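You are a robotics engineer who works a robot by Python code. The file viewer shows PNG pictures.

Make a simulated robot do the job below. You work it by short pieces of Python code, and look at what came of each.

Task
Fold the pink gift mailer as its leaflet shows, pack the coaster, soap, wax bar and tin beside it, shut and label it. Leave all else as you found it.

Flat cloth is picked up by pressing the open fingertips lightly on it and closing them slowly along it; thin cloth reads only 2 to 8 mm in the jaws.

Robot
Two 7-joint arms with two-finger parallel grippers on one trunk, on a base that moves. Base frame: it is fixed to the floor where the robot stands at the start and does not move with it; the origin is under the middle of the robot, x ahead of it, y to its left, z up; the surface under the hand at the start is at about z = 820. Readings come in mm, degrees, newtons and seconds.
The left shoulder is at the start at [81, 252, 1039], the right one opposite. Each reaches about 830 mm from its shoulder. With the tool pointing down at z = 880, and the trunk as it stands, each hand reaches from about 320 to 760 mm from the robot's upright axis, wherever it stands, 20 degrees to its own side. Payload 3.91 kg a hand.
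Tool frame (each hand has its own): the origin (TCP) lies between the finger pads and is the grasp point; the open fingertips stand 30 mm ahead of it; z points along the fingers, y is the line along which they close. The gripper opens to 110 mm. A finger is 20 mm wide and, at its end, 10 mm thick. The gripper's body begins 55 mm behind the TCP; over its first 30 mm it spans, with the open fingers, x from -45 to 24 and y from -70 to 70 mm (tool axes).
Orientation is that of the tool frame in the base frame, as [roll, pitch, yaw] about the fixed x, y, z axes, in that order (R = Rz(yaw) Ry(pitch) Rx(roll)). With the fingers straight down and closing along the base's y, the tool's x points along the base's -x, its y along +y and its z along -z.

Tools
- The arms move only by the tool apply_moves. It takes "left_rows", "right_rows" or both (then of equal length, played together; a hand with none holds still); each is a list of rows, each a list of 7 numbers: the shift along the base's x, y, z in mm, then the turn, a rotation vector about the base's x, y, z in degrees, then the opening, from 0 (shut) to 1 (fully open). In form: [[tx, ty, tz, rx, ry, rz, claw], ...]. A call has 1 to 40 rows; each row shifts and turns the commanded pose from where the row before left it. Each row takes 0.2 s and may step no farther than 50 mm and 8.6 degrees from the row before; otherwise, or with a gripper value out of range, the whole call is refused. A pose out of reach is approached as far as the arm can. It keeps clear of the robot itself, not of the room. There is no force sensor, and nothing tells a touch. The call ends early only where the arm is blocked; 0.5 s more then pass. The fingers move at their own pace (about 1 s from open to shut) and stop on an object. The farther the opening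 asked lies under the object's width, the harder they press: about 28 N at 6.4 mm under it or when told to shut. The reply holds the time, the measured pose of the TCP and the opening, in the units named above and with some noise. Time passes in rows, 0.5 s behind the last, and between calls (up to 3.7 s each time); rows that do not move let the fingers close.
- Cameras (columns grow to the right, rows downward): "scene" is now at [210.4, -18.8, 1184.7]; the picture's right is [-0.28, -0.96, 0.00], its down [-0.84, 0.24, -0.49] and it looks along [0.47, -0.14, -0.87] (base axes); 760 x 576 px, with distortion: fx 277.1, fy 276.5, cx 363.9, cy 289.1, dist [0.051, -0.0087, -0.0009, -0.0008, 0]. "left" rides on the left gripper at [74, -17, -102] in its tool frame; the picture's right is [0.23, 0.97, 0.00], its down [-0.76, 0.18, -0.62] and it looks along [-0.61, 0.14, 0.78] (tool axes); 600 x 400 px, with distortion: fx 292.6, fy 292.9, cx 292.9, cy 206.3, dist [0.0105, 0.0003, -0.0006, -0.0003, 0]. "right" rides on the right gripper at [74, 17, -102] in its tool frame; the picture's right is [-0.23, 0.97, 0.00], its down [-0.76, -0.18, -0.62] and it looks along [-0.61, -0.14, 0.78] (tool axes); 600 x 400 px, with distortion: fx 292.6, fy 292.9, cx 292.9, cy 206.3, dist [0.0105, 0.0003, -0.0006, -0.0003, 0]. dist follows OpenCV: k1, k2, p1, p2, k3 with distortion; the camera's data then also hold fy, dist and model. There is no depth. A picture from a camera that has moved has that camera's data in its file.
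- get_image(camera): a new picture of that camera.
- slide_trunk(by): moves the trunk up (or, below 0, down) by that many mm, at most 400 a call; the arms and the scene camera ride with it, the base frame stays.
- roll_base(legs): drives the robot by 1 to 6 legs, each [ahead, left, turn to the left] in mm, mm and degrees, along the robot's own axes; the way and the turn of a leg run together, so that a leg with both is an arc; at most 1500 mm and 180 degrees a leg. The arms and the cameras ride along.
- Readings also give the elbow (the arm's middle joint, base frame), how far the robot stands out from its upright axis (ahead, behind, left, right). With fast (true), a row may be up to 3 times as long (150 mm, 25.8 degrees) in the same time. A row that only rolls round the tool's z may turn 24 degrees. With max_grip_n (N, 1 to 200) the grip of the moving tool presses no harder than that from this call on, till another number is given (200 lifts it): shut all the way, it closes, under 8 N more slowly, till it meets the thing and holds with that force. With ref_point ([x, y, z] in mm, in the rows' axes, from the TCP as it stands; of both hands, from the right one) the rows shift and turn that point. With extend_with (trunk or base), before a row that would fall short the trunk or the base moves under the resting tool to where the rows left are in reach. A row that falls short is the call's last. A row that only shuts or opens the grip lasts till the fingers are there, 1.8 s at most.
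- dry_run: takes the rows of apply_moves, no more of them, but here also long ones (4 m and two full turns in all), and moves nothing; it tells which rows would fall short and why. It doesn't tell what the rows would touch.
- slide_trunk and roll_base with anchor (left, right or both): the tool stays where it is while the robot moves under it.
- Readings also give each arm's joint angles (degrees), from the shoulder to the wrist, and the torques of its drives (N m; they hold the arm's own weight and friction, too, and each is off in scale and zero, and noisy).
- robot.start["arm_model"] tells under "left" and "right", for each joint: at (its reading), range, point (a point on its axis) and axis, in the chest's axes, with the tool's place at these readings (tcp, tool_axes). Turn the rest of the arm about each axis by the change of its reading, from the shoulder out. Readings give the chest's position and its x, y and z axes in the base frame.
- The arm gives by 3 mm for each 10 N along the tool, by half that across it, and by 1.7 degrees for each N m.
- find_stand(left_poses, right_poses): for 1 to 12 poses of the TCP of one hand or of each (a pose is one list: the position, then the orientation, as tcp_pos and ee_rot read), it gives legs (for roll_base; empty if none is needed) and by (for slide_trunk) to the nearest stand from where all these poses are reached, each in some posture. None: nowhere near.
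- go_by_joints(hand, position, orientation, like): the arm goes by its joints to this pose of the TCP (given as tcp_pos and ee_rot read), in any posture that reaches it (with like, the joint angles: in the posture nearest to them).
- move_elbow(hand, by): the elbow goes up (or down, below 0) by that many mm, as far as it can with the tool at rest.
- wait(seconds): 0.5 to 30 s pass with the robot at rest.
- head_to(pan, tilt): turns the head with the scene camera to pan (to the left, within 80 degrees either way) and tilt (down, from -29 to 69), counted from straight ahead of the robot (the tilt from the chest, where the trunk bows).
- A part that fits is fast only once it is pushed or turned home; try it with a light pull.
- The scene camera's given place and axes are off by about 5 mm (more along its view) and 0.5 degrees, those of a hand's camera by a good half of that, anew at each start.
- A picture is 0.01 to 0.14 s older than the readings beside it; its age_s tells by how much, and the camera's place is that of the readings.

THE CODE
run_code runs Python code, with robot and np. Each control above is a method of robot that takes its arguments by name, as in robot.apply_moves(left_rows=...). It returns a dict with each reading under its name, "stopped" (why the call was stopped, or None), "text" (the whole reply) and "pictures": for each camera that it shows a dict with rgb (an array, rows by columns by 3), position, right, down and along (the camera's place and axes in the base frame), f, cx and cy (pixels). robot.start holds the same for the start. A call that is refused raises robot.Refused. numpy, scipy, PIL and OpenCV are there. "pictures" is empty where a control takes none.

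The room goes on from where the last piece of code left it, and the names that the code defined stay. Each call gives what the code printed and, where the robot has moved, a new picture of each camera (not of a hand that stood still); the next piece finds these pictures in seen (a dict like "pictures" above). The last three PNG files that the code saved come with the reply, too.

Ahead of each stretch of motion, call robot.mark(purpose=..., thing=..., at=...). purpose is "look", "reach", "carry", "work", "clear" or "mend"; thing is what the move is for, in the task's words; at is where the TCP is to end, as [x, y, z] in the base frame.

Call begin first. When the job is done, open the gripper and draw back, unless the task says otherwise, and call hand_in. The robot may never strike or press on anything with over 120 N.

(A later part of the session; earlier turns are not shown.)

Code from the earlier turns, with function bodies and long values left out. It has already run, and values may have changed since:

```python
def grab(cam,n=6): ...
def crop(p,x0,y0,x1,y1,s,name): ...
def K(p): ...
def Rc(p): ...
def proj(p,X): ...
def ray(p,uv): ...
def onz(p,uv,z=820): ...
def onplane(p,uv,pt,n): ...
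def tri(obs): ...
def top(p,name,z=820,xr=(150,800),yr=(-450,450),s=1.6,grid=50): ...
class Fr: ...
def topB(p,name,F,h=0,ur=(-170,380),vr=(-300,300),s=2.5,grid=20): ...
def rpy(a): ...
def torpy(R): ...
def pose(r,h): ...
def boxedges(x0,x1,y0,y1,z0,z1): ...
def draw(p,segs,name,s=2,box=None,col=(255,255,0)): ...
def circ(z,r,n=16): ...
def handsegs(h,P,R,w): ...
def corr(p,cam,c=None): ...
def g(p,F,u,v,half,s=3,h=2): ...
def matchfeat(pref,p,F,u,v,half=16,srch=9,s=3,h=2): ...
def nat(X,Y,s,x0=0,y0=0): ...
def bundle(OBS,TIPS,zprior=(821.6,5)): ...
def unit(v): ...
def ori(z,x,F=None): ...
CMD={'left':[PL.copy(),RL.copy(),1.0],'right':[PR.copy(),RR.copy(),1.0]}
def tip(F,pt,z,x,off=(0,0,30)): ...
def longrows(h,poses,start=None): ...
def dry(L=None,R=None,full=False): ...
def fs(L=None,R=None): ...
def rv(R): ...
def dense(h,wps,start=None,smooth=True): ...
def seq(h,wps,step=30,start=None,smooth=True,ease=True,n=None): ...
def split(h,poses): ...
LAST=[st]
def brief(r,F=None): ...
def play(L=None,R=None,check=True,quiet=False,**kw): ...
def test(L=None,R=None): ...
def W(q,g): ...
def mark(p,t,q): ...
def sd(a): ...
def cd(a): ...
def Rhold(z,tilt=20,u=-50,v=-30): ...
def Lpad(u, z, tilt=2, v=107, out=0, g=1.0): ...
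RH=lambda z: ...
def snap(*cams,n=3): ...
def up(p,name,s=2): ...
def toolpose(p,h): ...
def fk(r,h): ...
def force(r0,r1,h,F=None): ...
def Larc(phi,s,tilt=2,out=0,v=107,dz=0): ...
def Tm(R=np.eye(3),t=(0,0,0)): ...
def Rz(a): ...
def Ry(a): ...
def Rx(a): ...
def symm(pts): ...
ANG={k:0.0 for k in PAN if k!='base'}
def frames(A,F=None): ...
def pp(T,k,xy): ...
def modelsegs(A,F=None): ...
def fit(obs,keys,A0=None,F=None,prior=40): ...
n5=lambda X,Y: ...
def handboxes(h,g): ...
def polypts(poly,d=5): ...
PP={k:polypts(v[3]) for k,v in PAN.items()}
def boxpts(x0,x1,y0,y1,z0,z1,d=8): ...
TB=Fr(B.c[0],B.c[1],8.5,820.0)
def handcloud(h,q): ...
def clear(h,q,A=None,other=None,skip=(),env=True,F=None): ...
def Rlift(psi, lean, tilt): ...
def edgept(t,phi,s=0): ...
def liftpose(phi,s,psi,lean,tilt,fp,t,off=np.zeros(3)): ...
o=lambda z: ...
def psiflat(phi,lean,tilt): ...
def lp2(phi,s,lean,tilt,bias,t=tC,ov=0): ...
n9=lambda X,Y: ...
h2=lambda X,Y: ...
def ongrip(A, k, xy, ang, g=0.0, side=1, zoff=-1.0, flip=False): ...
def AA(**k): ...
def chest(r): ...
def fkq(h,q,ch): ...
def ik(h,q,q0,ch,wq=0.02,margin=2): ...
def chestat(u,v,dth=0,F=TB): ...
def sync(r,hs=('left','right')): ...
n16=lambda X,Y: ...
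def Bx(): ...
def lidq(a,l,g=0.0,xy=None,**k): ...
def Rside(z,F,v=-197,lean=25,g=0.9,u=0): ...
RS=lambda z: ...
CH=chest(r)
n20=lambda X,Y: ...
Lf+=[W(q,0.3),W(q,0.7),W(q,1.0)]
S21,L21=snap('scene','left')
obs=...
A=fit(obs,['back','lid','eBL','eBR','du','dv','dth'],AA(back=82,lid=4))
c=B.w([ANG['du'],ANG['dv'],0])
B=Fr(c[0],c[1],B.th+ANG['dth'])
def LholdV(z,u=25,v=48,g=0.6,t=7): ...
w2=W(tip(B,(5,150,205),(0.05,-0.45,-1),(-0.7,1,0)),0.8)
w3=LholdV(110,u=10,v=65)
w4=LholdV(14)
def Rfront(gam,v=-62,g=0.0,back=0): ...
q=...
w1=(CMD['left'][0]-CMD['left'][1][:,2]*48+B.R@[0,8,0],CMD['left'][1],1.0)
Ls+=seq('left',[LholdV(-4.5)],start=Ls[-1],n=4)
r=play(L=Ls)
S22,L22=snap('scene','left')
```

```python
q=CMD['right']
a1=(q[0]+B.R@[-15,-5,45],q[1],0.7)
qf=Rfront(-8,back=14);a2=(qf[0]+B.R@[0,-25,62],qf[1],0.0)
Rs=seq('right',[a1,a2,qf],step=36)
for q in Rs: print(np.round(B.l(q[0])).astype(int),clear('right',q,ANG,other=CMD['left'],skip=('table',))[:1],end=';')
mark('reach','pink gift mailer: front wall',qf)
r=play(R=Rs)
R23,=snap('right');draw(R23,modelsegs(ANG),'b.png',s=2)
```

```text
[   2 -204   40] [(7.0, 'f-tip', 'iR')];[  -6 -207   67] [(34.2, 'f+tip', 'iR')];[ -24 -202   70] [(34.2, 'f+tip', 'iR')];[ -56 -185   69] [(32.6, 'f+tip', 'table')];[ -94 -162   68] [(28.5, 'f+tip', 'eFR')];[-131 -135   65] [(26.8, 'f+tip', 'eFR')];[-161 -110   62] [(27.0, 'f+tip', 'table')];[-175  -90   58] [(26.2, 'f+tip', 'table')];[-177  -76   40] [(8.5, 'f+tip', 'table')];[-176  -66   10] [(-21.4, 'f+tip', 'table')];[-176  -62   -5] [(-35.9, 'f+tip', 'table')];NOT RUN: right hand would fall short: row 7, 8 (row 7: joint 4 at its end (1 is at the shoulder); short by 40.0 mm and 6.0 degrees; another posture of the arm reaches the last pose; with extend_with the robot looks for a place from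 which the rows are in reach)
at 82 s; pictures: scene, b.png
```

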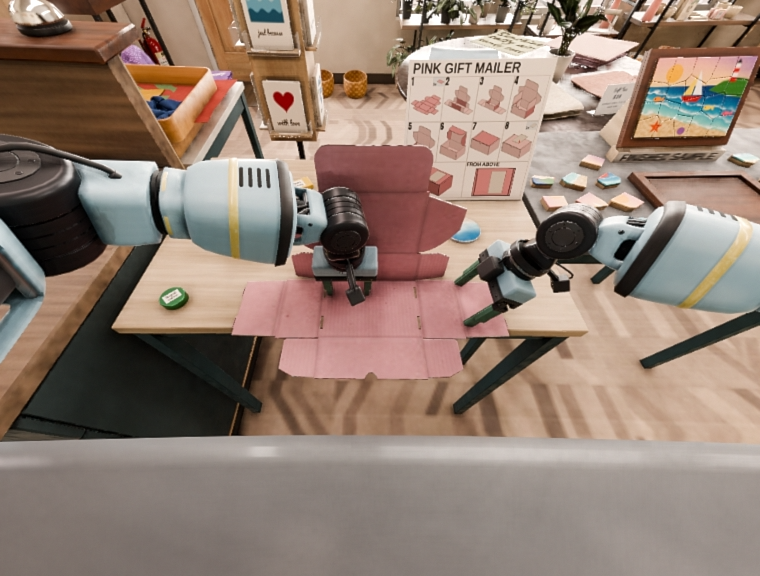

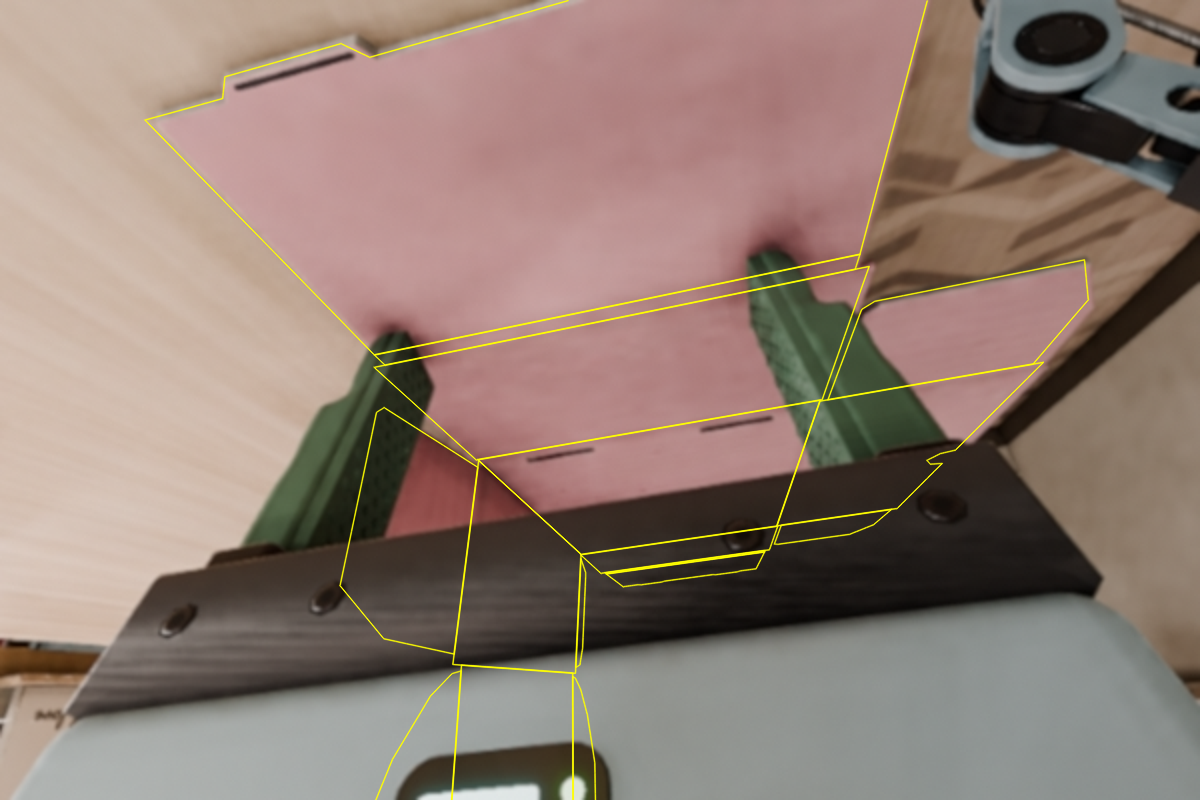

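```python
a2=W(tip(B,(-160,-70,24),(sd(10),0,-cd(10)),(0,-1,0)),0.0)
Rs=seq('right',[a1,a2,qf],step=34)
for q in Rs: print(np.round(B.l(q[0])).astype(int),clear('right',q,ANG,other=CMD['left'],skip=('table','f+tip,')and [(n,'table') for n in handboxes('right',0)])[:1],end=';')
r=play(R=Rs)
if r:
    R23,=snap('right');draw(R23,modelsegs(ANG),'b.png',s=2)
```

```text
[   3 -204   38] [(5.3, 'f+tip', 'iR')];[  -4 -207   64] [(31.2, 'f+tip', 'iR')];[ -18 -204   70] [(36.2, 'f+tip', 'iR')];[ -40 -188   69] [(34.9, 'f+tip', 'iR')];[ -68 -164   68] [(32.4, 'f+tip', 'eFR')];[ -98 -135   65] [(30.0, 'f+tip', 'eFR')];[-127 -107   62] [(27.4, 'f+tip', 'eFR')];[-150  -84   59] [(26.3, 'f+tip', 'front')];[-164  -71   54] [(24.7, 'f-tip', 'front')];[-170  -67   45] [(17.1, 'f-tip', 'front')];[-174  -63   23] [(6.6, 'f-tip', 'front')];[-176  -62    4] [(12.6, 'f-', 'front')];[-176  -62   -5] [(12.2, 'f-', 'front')];left tipB [34.8 47.5  3. ] err [ 0.8 -0.5  6.4] rot [-0.   0.1  0.2] w 66.0 q [117.0, 14.3, -108.9, 90.7, 83.5, -69.8, 78.6] tq [12.03, -1.3, 4.13, -0.38, -0.31, 1.36, 0.1]
right tipB [-162.3  -63.4  -31.4] err [-0.4 -1.4 -0.2] rot [-0.2 -0.1  0.1] w 0.1 q [101.3, 19.6, -117.0, 138.6, 33.8, -97.4, 35.6] tq [12.58, 0.92, 6.44, 3.38, -0.36, -0.2, -0.12]
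t 85.9 stopped None chest [-56.3, -180.1, 1152.3] base [-98.9, -185.1, 8.3]
at 86 s; pictures: scene, right, b.png
```

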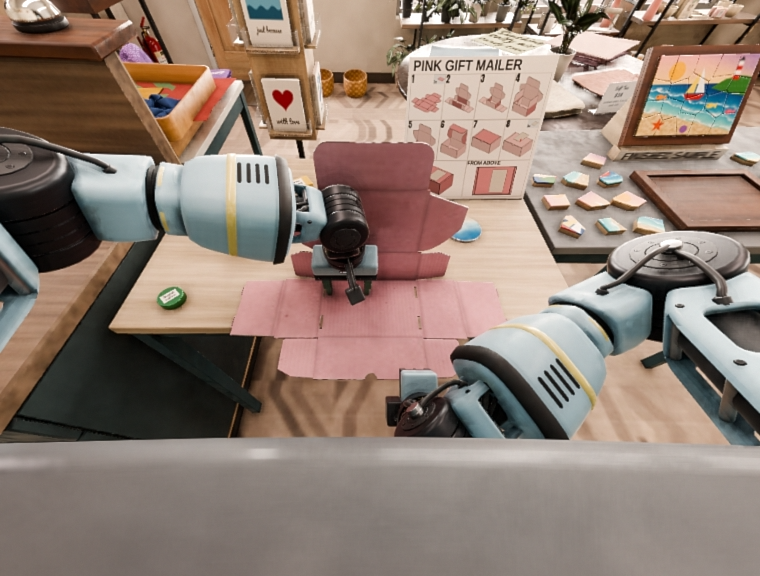

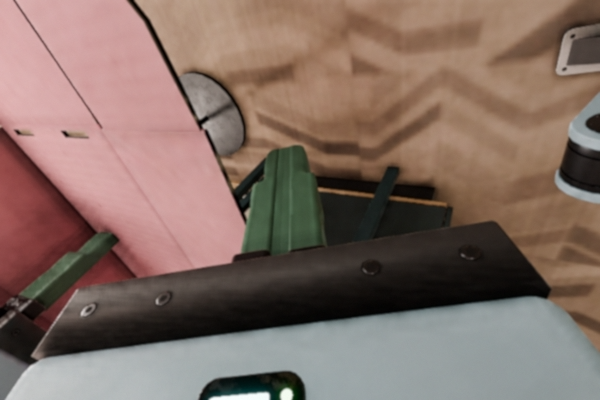

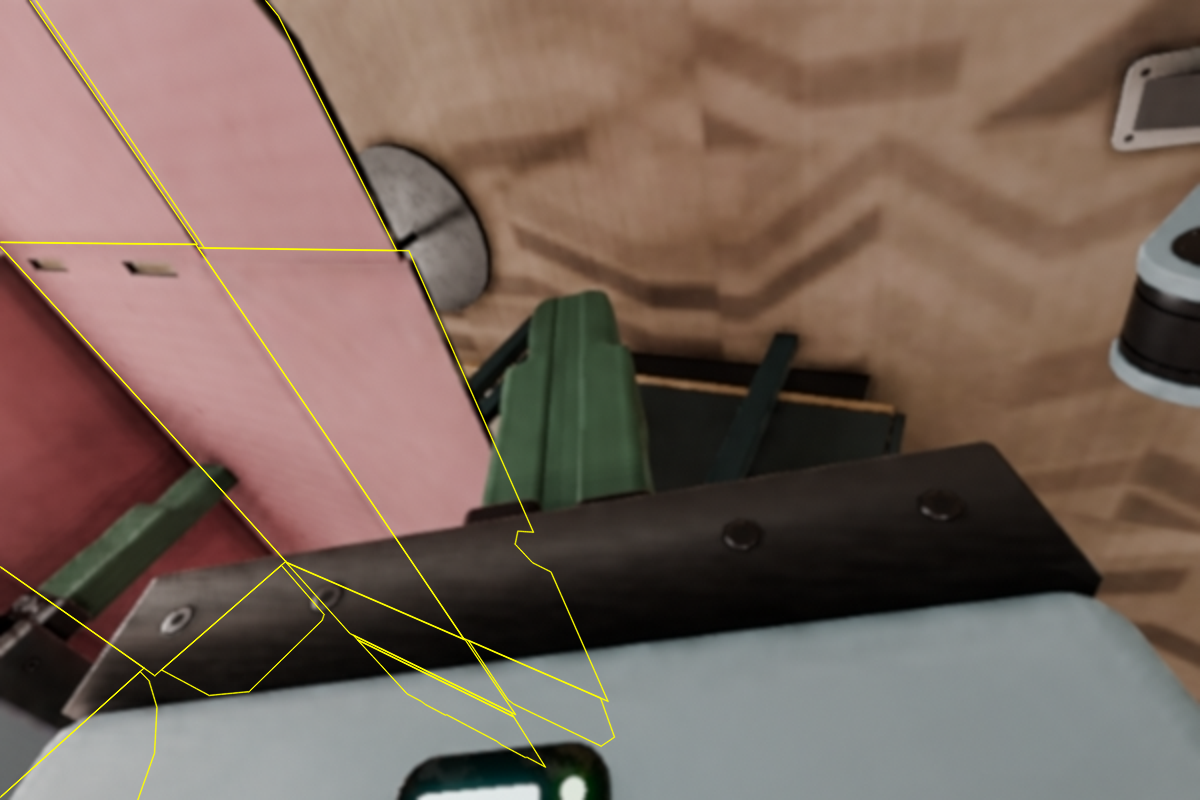

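```python
Rs=[Rfront(-6,back=5),Rfront(-2,back=0)]+[Rfront(g_) for g_ in(5,14,25,37,50,63,76,89,102,114,125,133,138,141)]
mark('work','pink gift mailer: fold the front wall',Rs[-1])
r0=LAST[0];r=play(R=Rs)
if r:
    S24,R24,L24=snap('scene','right','left');A=AA(front=139);draw(R24,modelsegs(A),'b.png',s=2);draw(S24,modelsegs(A),'a.png',s=4,box=(180,120,560,420));draw(L24,modelsegs(A),'c.png',s=2)
```

```text
left tipB [36.3 46.8  4.3] err [ 2.  -1.2  7.7] rot [-0.1 -0.4  0.7] w 66.0 q [116.9, 14.2, -109.0, 90.4, 83.1, -69.6, 79.2] tq [11.67, -1.26, 3.2, 1.65, 0.29, 0.53, -0.19]
right tipB [-31.2 -59.5  44.1] err [-2.3  1.4  3. ] rot [ 0.2 -0.2  0.2] w 0.1 q [107.3, 41.2, -95.8, 123.3, 64.0, -63.0, -0.4] tq [14.3, 2.28, 7.52, -1.67, -1.16, -0.24, -0.09]
t 89.4 stopped None chest [-56.8, -179.3, 1153.8] base [-98.9, -185.1, 8.3]
at 90 s; pictures: scene, right, b.png, a.png, c.png
```

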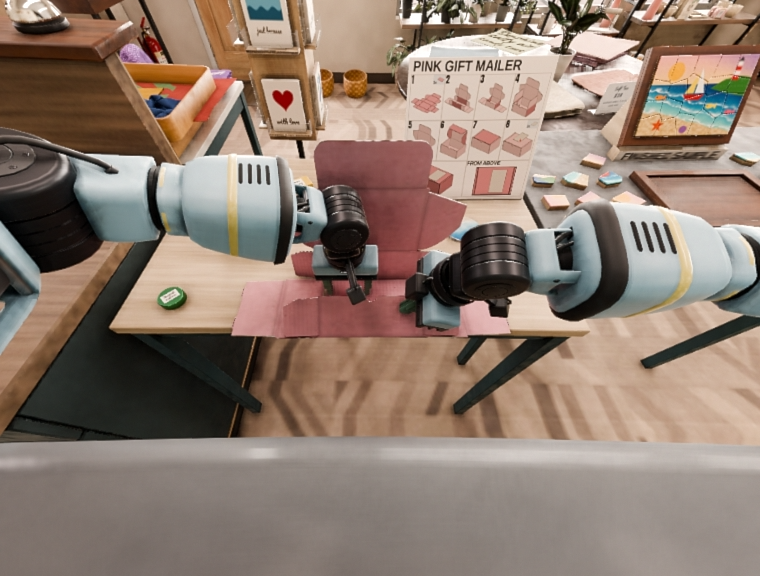

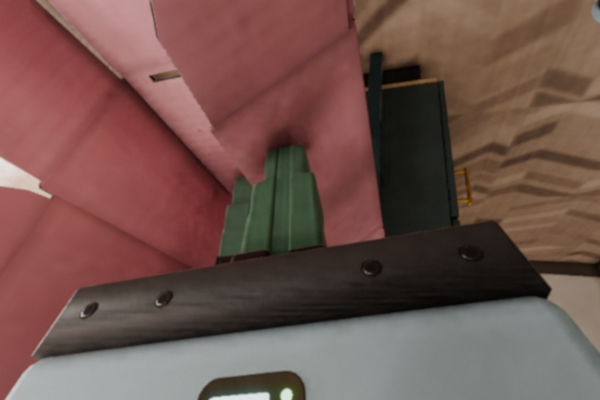

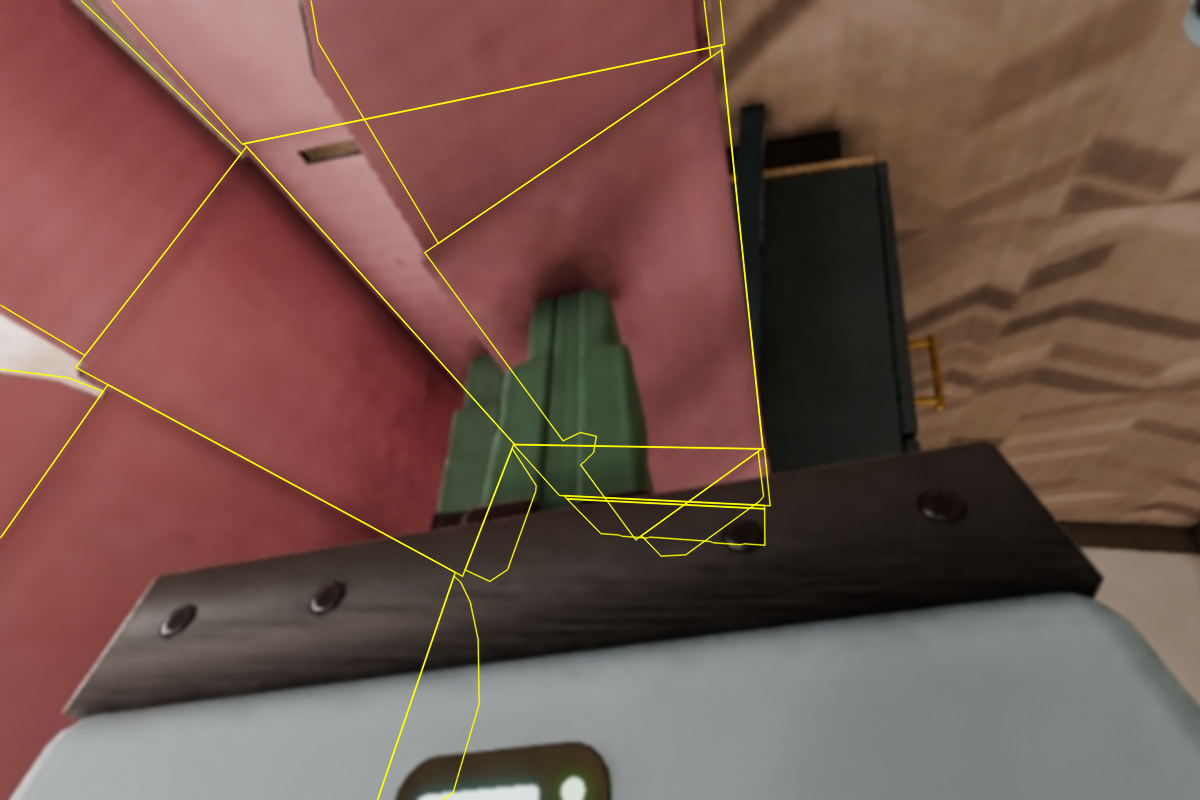

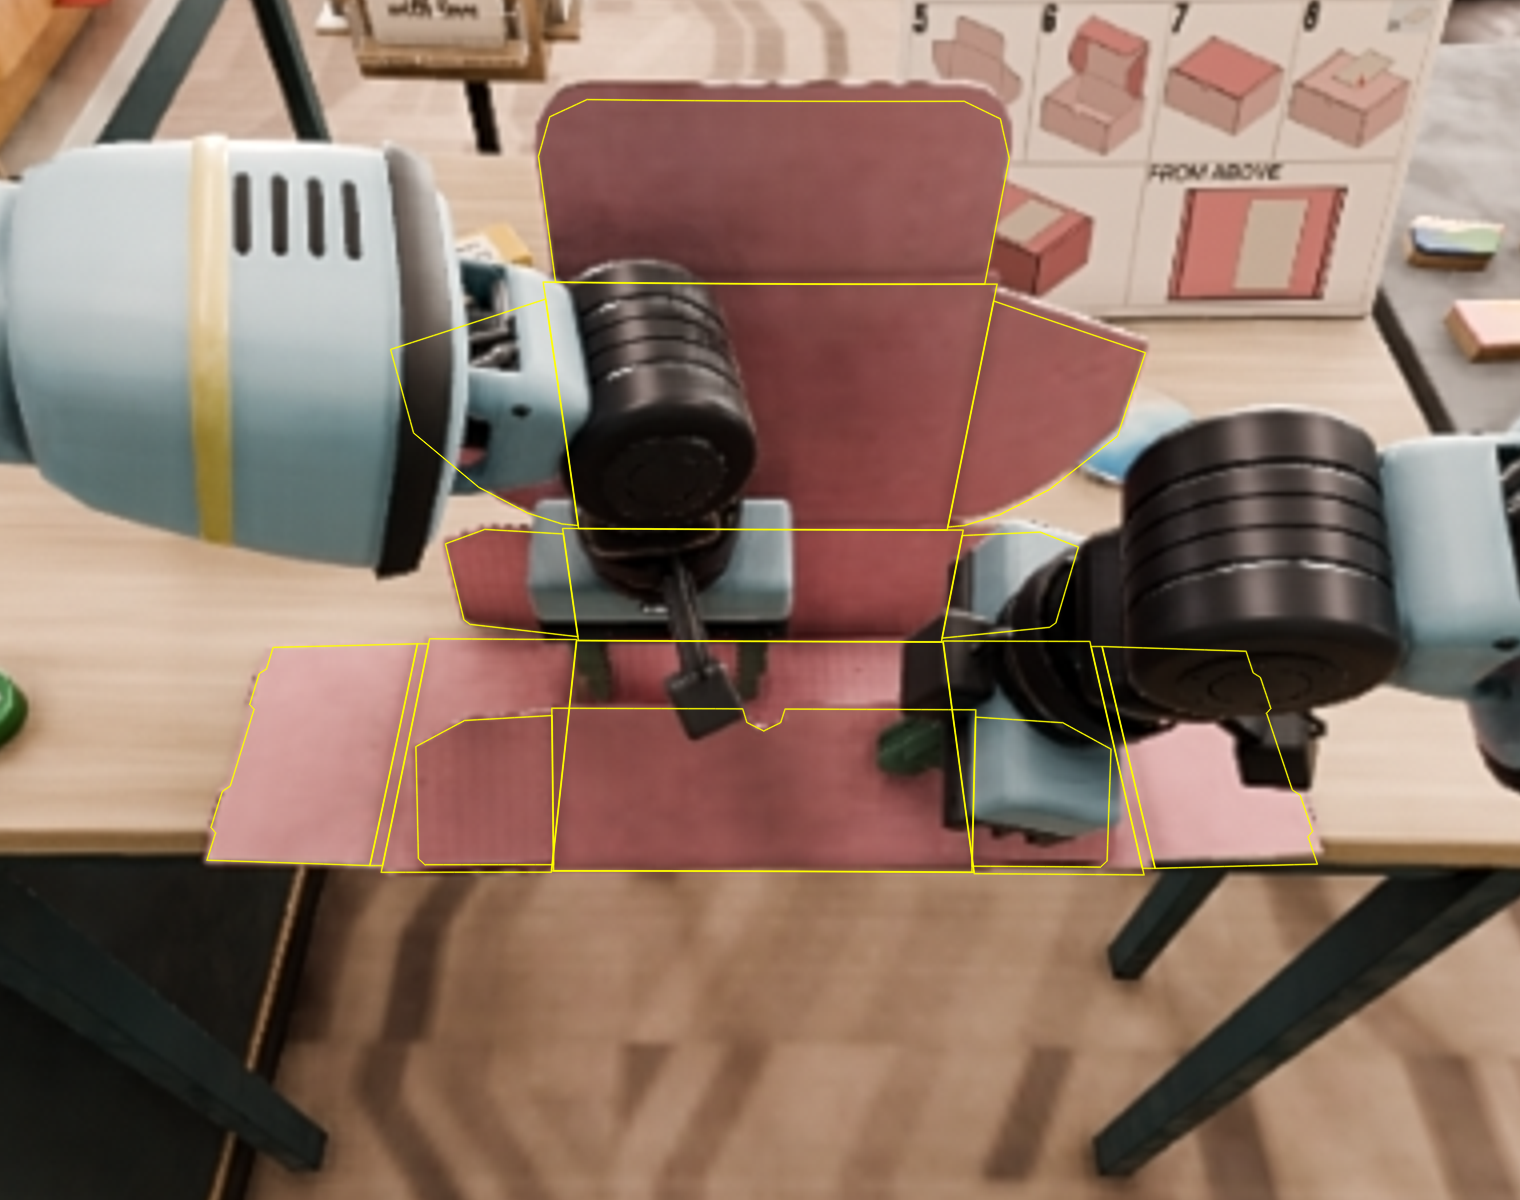

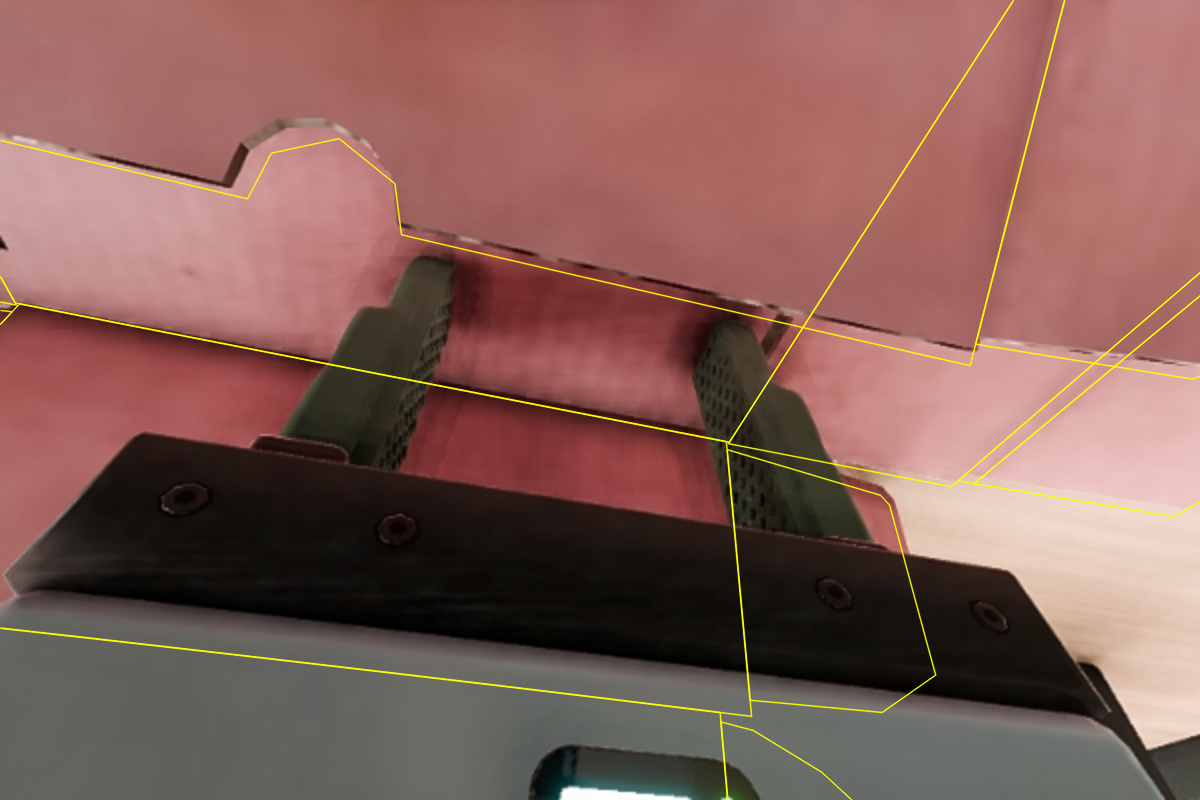

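```python
mark('work','pink gift mailer: crease the front wall',Rfront(147))
r=play(R=[Rfront(144),Rfront(147)])
L25,=snap('left');up(L25,'c.png')
robot.wait(seconds=5)
Rs=[Rfront(g_) for g_ in(144,136,125,113,101,89,79,73)]
mark('clear','pink gift mailer: let the front wall come upright',Rs[-1])
r=play(R=Rs)
S26,R26,L26=snap('scene','right','left');A=AA(front=90);draw(R26,modelsegs(A),'b.png',s=2);draw(S26,modelsegs(A),'a.png',s=4,box=(180,120,560,420))
```

```text
left tipB [36.4 46.8  4.4] err [ 2.  -1.2  7.7] rot [-0.1 -0.5  0.7] w 66.0 q [116.8, 14.2, -109.0, 90.4, 83.0, -69.5, 79.2] tq [11.2, -1.51, 3.35, 1.27, 0.43, 0.55, -0.18]
right tipB [-27.4 -60.7  40.3] err [-2.5  0.3  4.5] rot [ 0.1 -0.3  0.4] w 0.1 q [106.9, 41.0, -96.0, 122.2, 63.8, -62.4, -1.1] tq [13.79, 2.41, 7.09, -2.65, -1.39, -0.17, -0.17]
t 90.4 stopped None chest [-57.2, -179.4, 1153.8] base [-99.0, -185.1, 8.3]
left tipB [36.5 46.7  4.3] err [ 2.2 -1.3  7.7] rot [-0.1 -0.3  0.6] w 66.0 q [116.7, 14.1, -109.0, 90.4, 83.2, -69.6, 79.2] tq [11.2, -0.61, 3.23, 1.06, 0.12, 0.73, -0.23]
right tipB [-99.3 -60.1  59.1] err [-0.  -0.7 -0.1] rot [ 0.1 -0.1  0.1] w 0.1 q [111.7, 34.0, -98.0, 134.4, 62.5, -80.3, 14.6] tq [14.38, 0.51, 7.8, 1.12, -0.28, 0.09, -0.18]
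t 97.8 stopped None chest [-56.3, -181.0, 1154.5] base [-98.9, -185.1, 8.3]
at 98 s; pictures: scene, right, c.png, b.png, a.png
```

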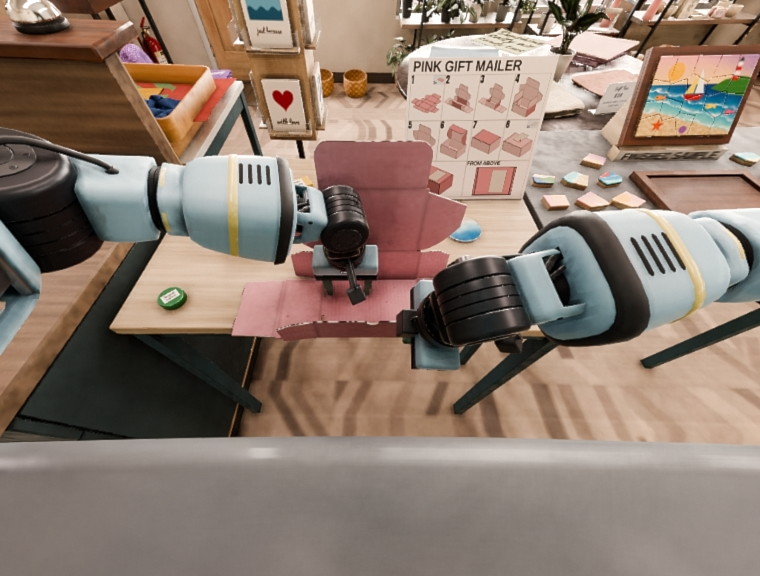

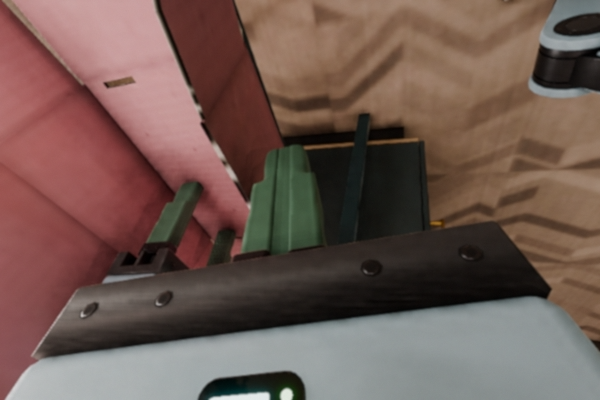

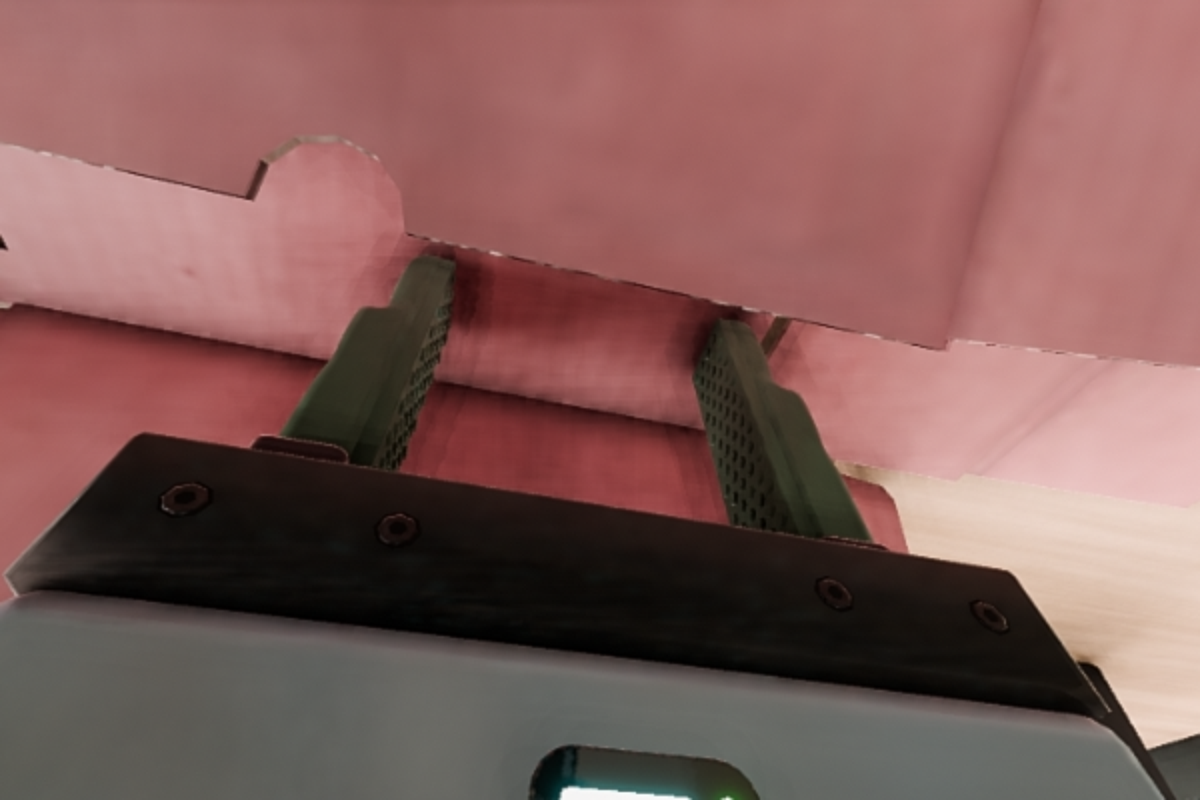

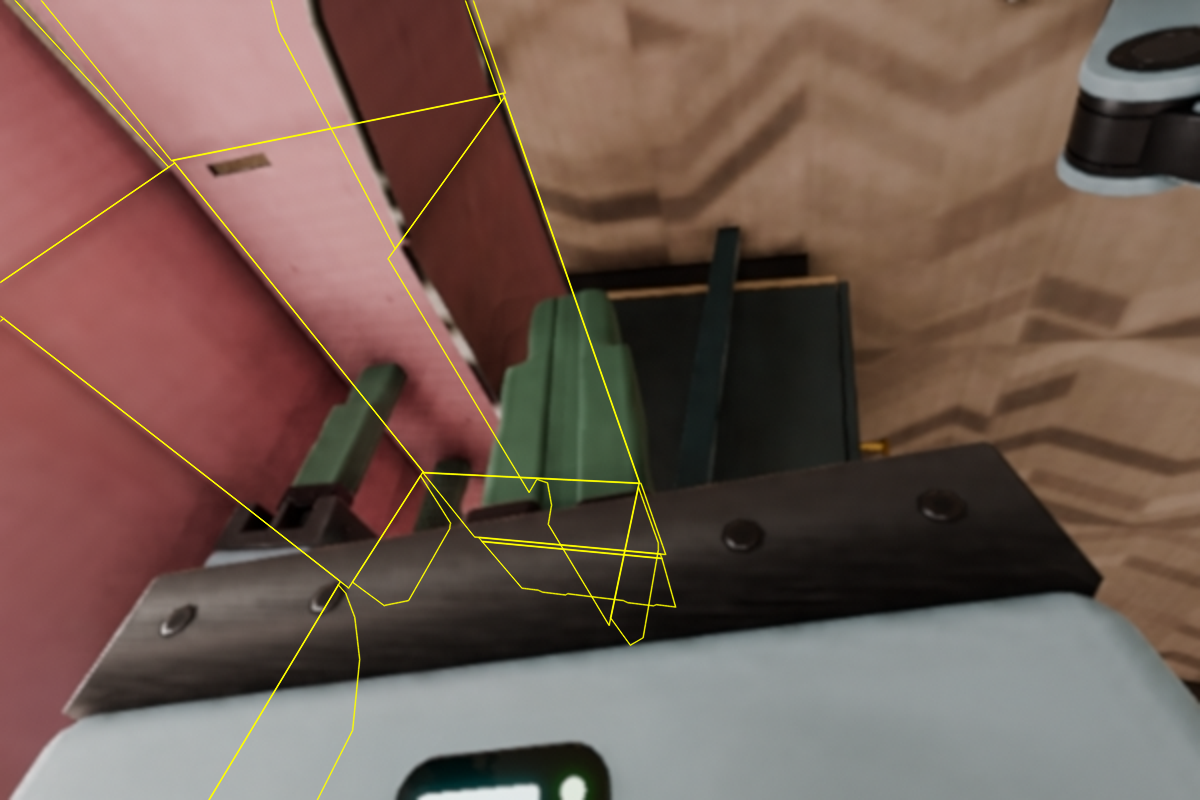

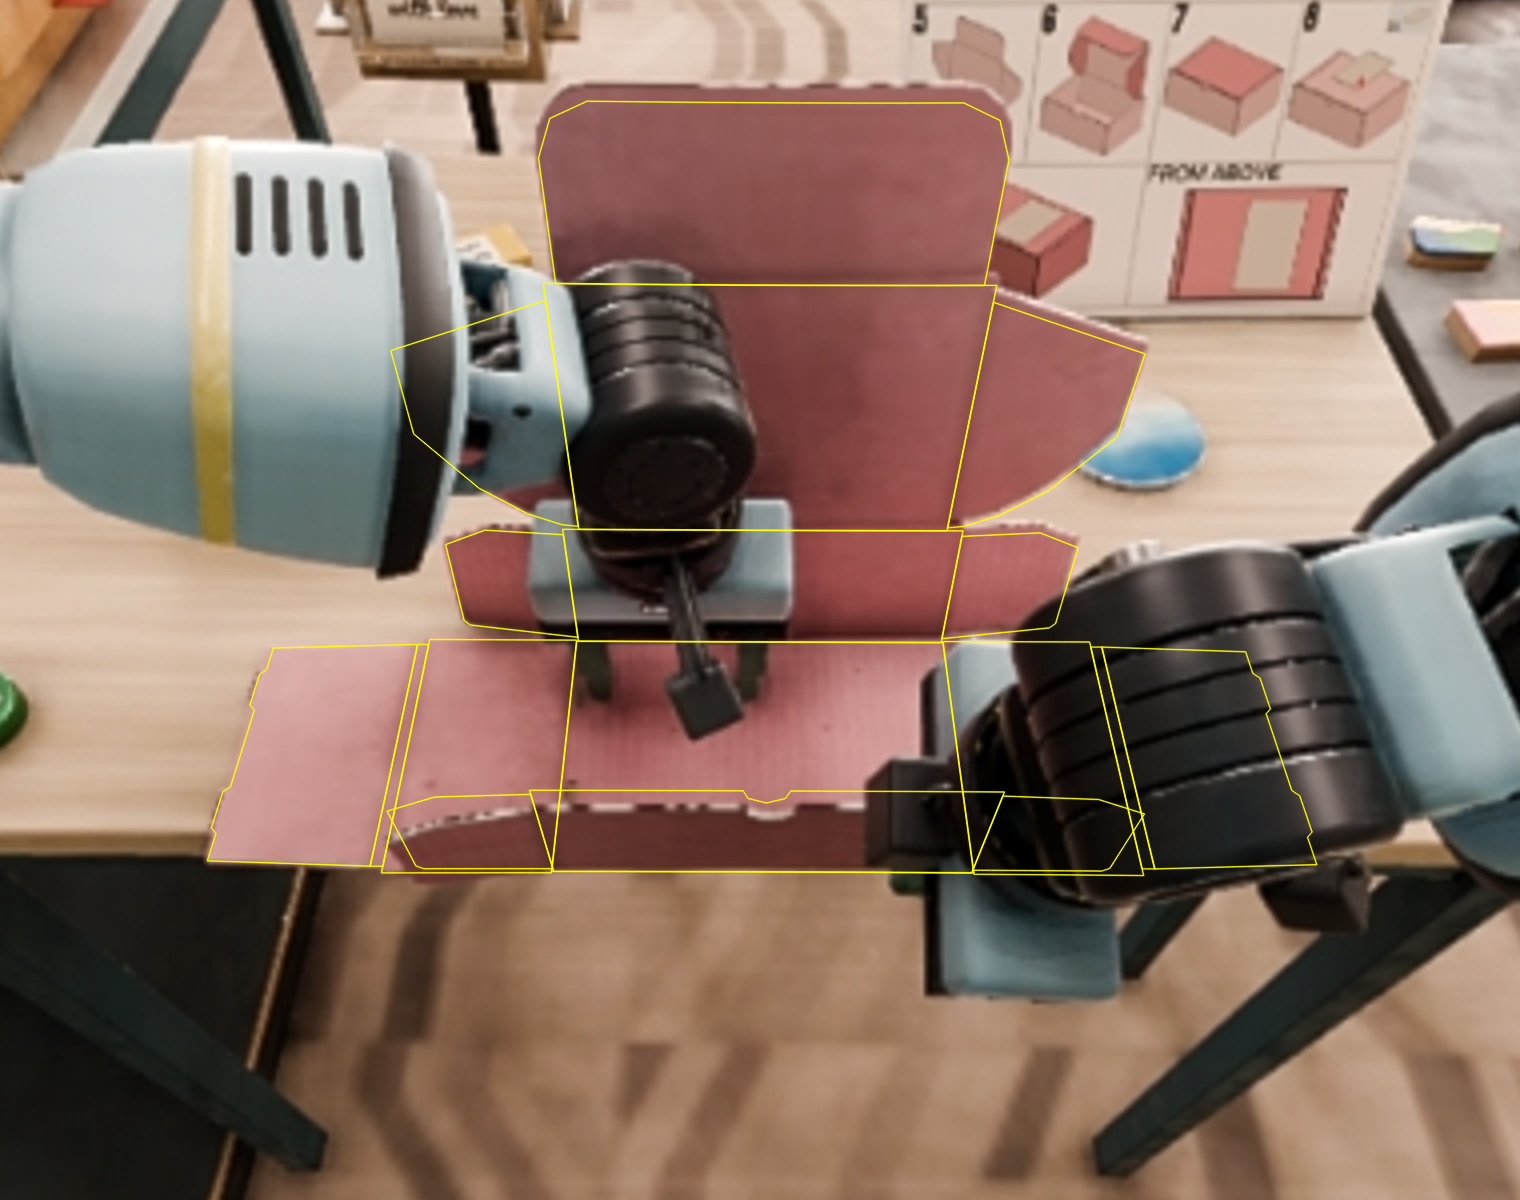

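```python
obs=[(S26,'back',(78.5,-100),n20(963,527)),(S26,'lid',(133,-92),n20(997,275)),(S26,'eBL',(64,-60),n20(446,542)),(S26,'eBR',(64,60),n20(1078,543)),(S26,'iL',(77,63.5),n20(204,863)),(S26,'base',(36.5,-96),n20(940,688)) ,(S26,'front',(78.5,-100),n20(530,806)),(S26,'eFL',(64,60),n20(388,836)),(S26,'front',(68,0),n20(770,815)),
(R26,'base',(36.5,-96),h2(239,165)),(R26,'front',(78.5,100),h2(404,251)),(R26,'back',(0,-100),h2(170,166))]
obs.pop(5)
A=fit(obs,['back','front','eFL','eBL','eBR','du','dv','dth'],AA(front=83,eFL=-8,eFR=-8));ANG.update(A);ANG['eFR']=-8
def boxdist(h,q,P,names=None):
    X=(P-q[0])@q[1];out={}
    for n,b in handboxes(h,q[2]).items():
        if names and n not in names: continue
        d=np.maximum(np.array(b[0::2])-X,X-np.array(b[1::2]));out[n]=float(np.where((d<0).all(1),d.max(1),np.linalg.norm(np.maximum(d,0),axis=1)).min())
    return out
FING=('f+tip','f-tip','f+','f-')
def touch(h,R,g,A,k,xy,fp=(0,0,24),names=FING,gap=1.5,far=40):
    # slide the hand along the outer normal of panel k until the fingers just touch it
    T=frames(A);P=pp(T,k,PP[k]);n=-T[k][:3,2];p0=pp(T,k,xy)[0]-R@np.array(fp,float)
    d=far
    for i in range(60):
        m=min(boxdist(h,(p0+n*d,R,g),P,names).values())-gap
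        if m<0.05: break
        d-=m*0.95
    return (p0+n*d,R,g)
def earF(h,eps,wall=88,lean=8,hh=24,rr=46):
    s=-1 if h=='right' else 1;k='eFR' if h=='right' else 'eFL'
    R=ori((0,-s*sd(lean),-cd(lean)),(0,s,0),B);sy=np.sign(R[:,1]@B.R[:,0]);nm=('f+tip','f+') if sy>0 else ('f-tip','f-')
    A=AA(front=wall,**{k:eps});g=1.0
    q=touch(h,R,g,A,k,(rr,s*hh),fp=(0,sy*61,24),names=nm)
    padu=B.l(q[0])[0]+55
    wallout=-69.3+ANG['du']-2.5-78*cd(wall)
    wid=float(np.clip(padu-wallout+np.interp(eps,[100,135],[18,0]),np.interp(eps,[0,60,110,135],[30,68,50,0]),110))
    return (q[0]+B.R[:,0]*(55-wid/2),R,wid/110)
for e_ in(-12,10,40,70,100,125,140,152):
    q=earF('right',e_);print(e_,np.round(B.l(q[0])).astype(int),round(q[2]*110),clear('right',q,AA(front=88,eFR=e_),other=CMD['left'],skip=[(n,'table') for n in FING])[:4])
```

```text
{'back': 81.3, 'front': 83.9, 'eFL': -4.9, 'eBL': -10.5, 'eBR': -5.6, 'du': 2.3, 'dv': -0.1, 'dth': 0.8} res [[-0.9, -0.7], [-1.3, 0.6], [-0.4, -0.2], [-0.6, 0.2], [1.1, -0.1], [-0.0, -0.1], [-0.7, -0.0], [-0.3, -0.5], [0.5, -1.0], [0.1, -0.3], [-0.4, -0.0]]
-12 [-112 -146   48] 30 [(1.5, 'f-', 'eFR'), (8.8, 'f-tip', 'eFR'), (26.4, 'f-tip', 'oR'), (30.7, 'rail', 'eFR')]
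10 [ -96 -152   49] 36 [(1.5, 'f-', 'eFR'), (7.9, 'f-tip', 'eFR'), (16.6, 'f-tip', 'oR'), (30.1, 'f-tip', 'sR')]
40 [ -81 -149   50] 55 [(1.5, 'f-', 'eFR'), (5.3, 'f-tip', 'eFR'), (17.3, 'f-tip', 'oR'), (32.6, 'f-tip', 'sR')]
70 [ -65 -131   51] 64 [(1.5, 'f-', 'eFR'), (1.6, 'f-tip', 'eFR'), (18.2, 'f-tip', 'oR'), (25.8, 'f-tip', 'base')]
100 [ -58 -108   51] 65 [(1.5, 'f-tip', 'eFR'), (4.0, 'f-', 'eFR'), (18.3, 'f-tip', 'oR'), (19.9, 'f-tip', 'base')]
125 [-52 -88  51] 50 [(1.5, 'f-tip', 'eFR'), (4.1, 'f-', 'eFR'), (8.7, 'f+', 'front'), (9.1, 'f+', 'eFR')]
140 [-54 -76  51] 37 [(1.5, 'f-tip', 'eFR'), (2.4, 'f-', 'eFR'), (3.4, 'f+', 'front'), (4.7, 'f+tip', 'front')]
152 [-57 -69  50] 31 [(1.5, 'f-tip', 'eFR'), (3.3, 'f+', 'front'), (3.9, 'f-', 'eFR'), (4.5, 'f+tip', 'front')]
at 98 s; pictures: none, as the robot has not moved
```

```python
q0=earF('right',-20,wall=84)
Rs=seq('right',[(np.array(q0[0])+B.R@[-4,35,8],q0[1],0.2),q0],step=30)
print([clear('right',q,ANG,other=CMD['left'],skip=[(n,'table') for n in FING])[0] for q in Rs])
Rs+=[earF('right',e_,wall=float(np.interp(e_,[0,100],[84,89]))) for e_ in(-6,10,28,46,64,82,99,114,127,138,146,152)]
mark('work','pink gift mailer: fold in the front right ear',Rs[-1])
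r=play(R=Rs)
if r:
    R27,L27=snap('right','left');A=AA(front=89,eFR=150);draw(R27,modelsegs(A),'a.png',s=2)
    Rs=[earF('right',e_,wall=88) for e_ in(146,134,118,100,84,72)]
    r=play(R=Rs)
    S28,R28=snap('scene','right');A=AA(front=86,eFR=88);draw(R28,modelsegs(A),'b.png',s=2);draw(S28,modelsegs(A),'c.png',s=4,box=(180,120,560,420))
```

```text
[(19.6, 'f-', 'front'), (24.5, 'f-', 'front'), (27.6, 'f-', 'front'), (23.4, 'f-', 'eFR'), (16.8, 'f-', 'eFR'), (13.0, 'f-', 'eFR')]
left tipB [39.  49.9  3.1] err [4.6 1.9 6.4] rot [ 0.  -0.7  0.4] w 66.7 q [117.0, 14.4, -109.0, 90.6, 82.9, -69.5, 78.9] tq [9.43, -4.11, 3.9, 2.68, 1.3, 1.21, 0.02]
right tipB [-56.5 -65.3  20.5] err [-0.8 -0.7  0.3] rot [-0.  -0.3 -0.1] w 30.9 q [109.4, 32.7, -98.0, 114.1, 80.8, -74.0, -7.4] tq [15.58, 0.92, 8.44, 1.43, 0.22, 0.24, -0.14]
t 102.5 stopped None chest [-55.5, -179.2, 1153.8] base [-98.9, -185.1, 8.3]
left tipB [38.9 49.8  3.1] err [4.4 1.8 6.4] rot [ 0.  -0.7  0.4] w 66.7 q [117.0, 14.4, -109.0, 90.6, 82.9, -69.5, 78.8] tq [9.78, -3.39, 3.63, 2.82, 1.27, 1.11, 0.07]
right tipB [ -64.7 -124.5   21.7] err [-0.6  1.1  0.7] rot [-0.1 -0.   0.2] w 63.6 q [109.1, 43.6, -97.7, 119.4, 81.4, -74.0, -13.6] tq [14.85, 0.8, 8.5, 0.69, 0.08, 0.1, -0.14]
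t 104.6 stopped None chest [-55.6, -179.1, 1153.8] base [-98.9, -185.1, 8.3]
at 105 s; pictures: scene, right, a.png, b.png, c.png
```

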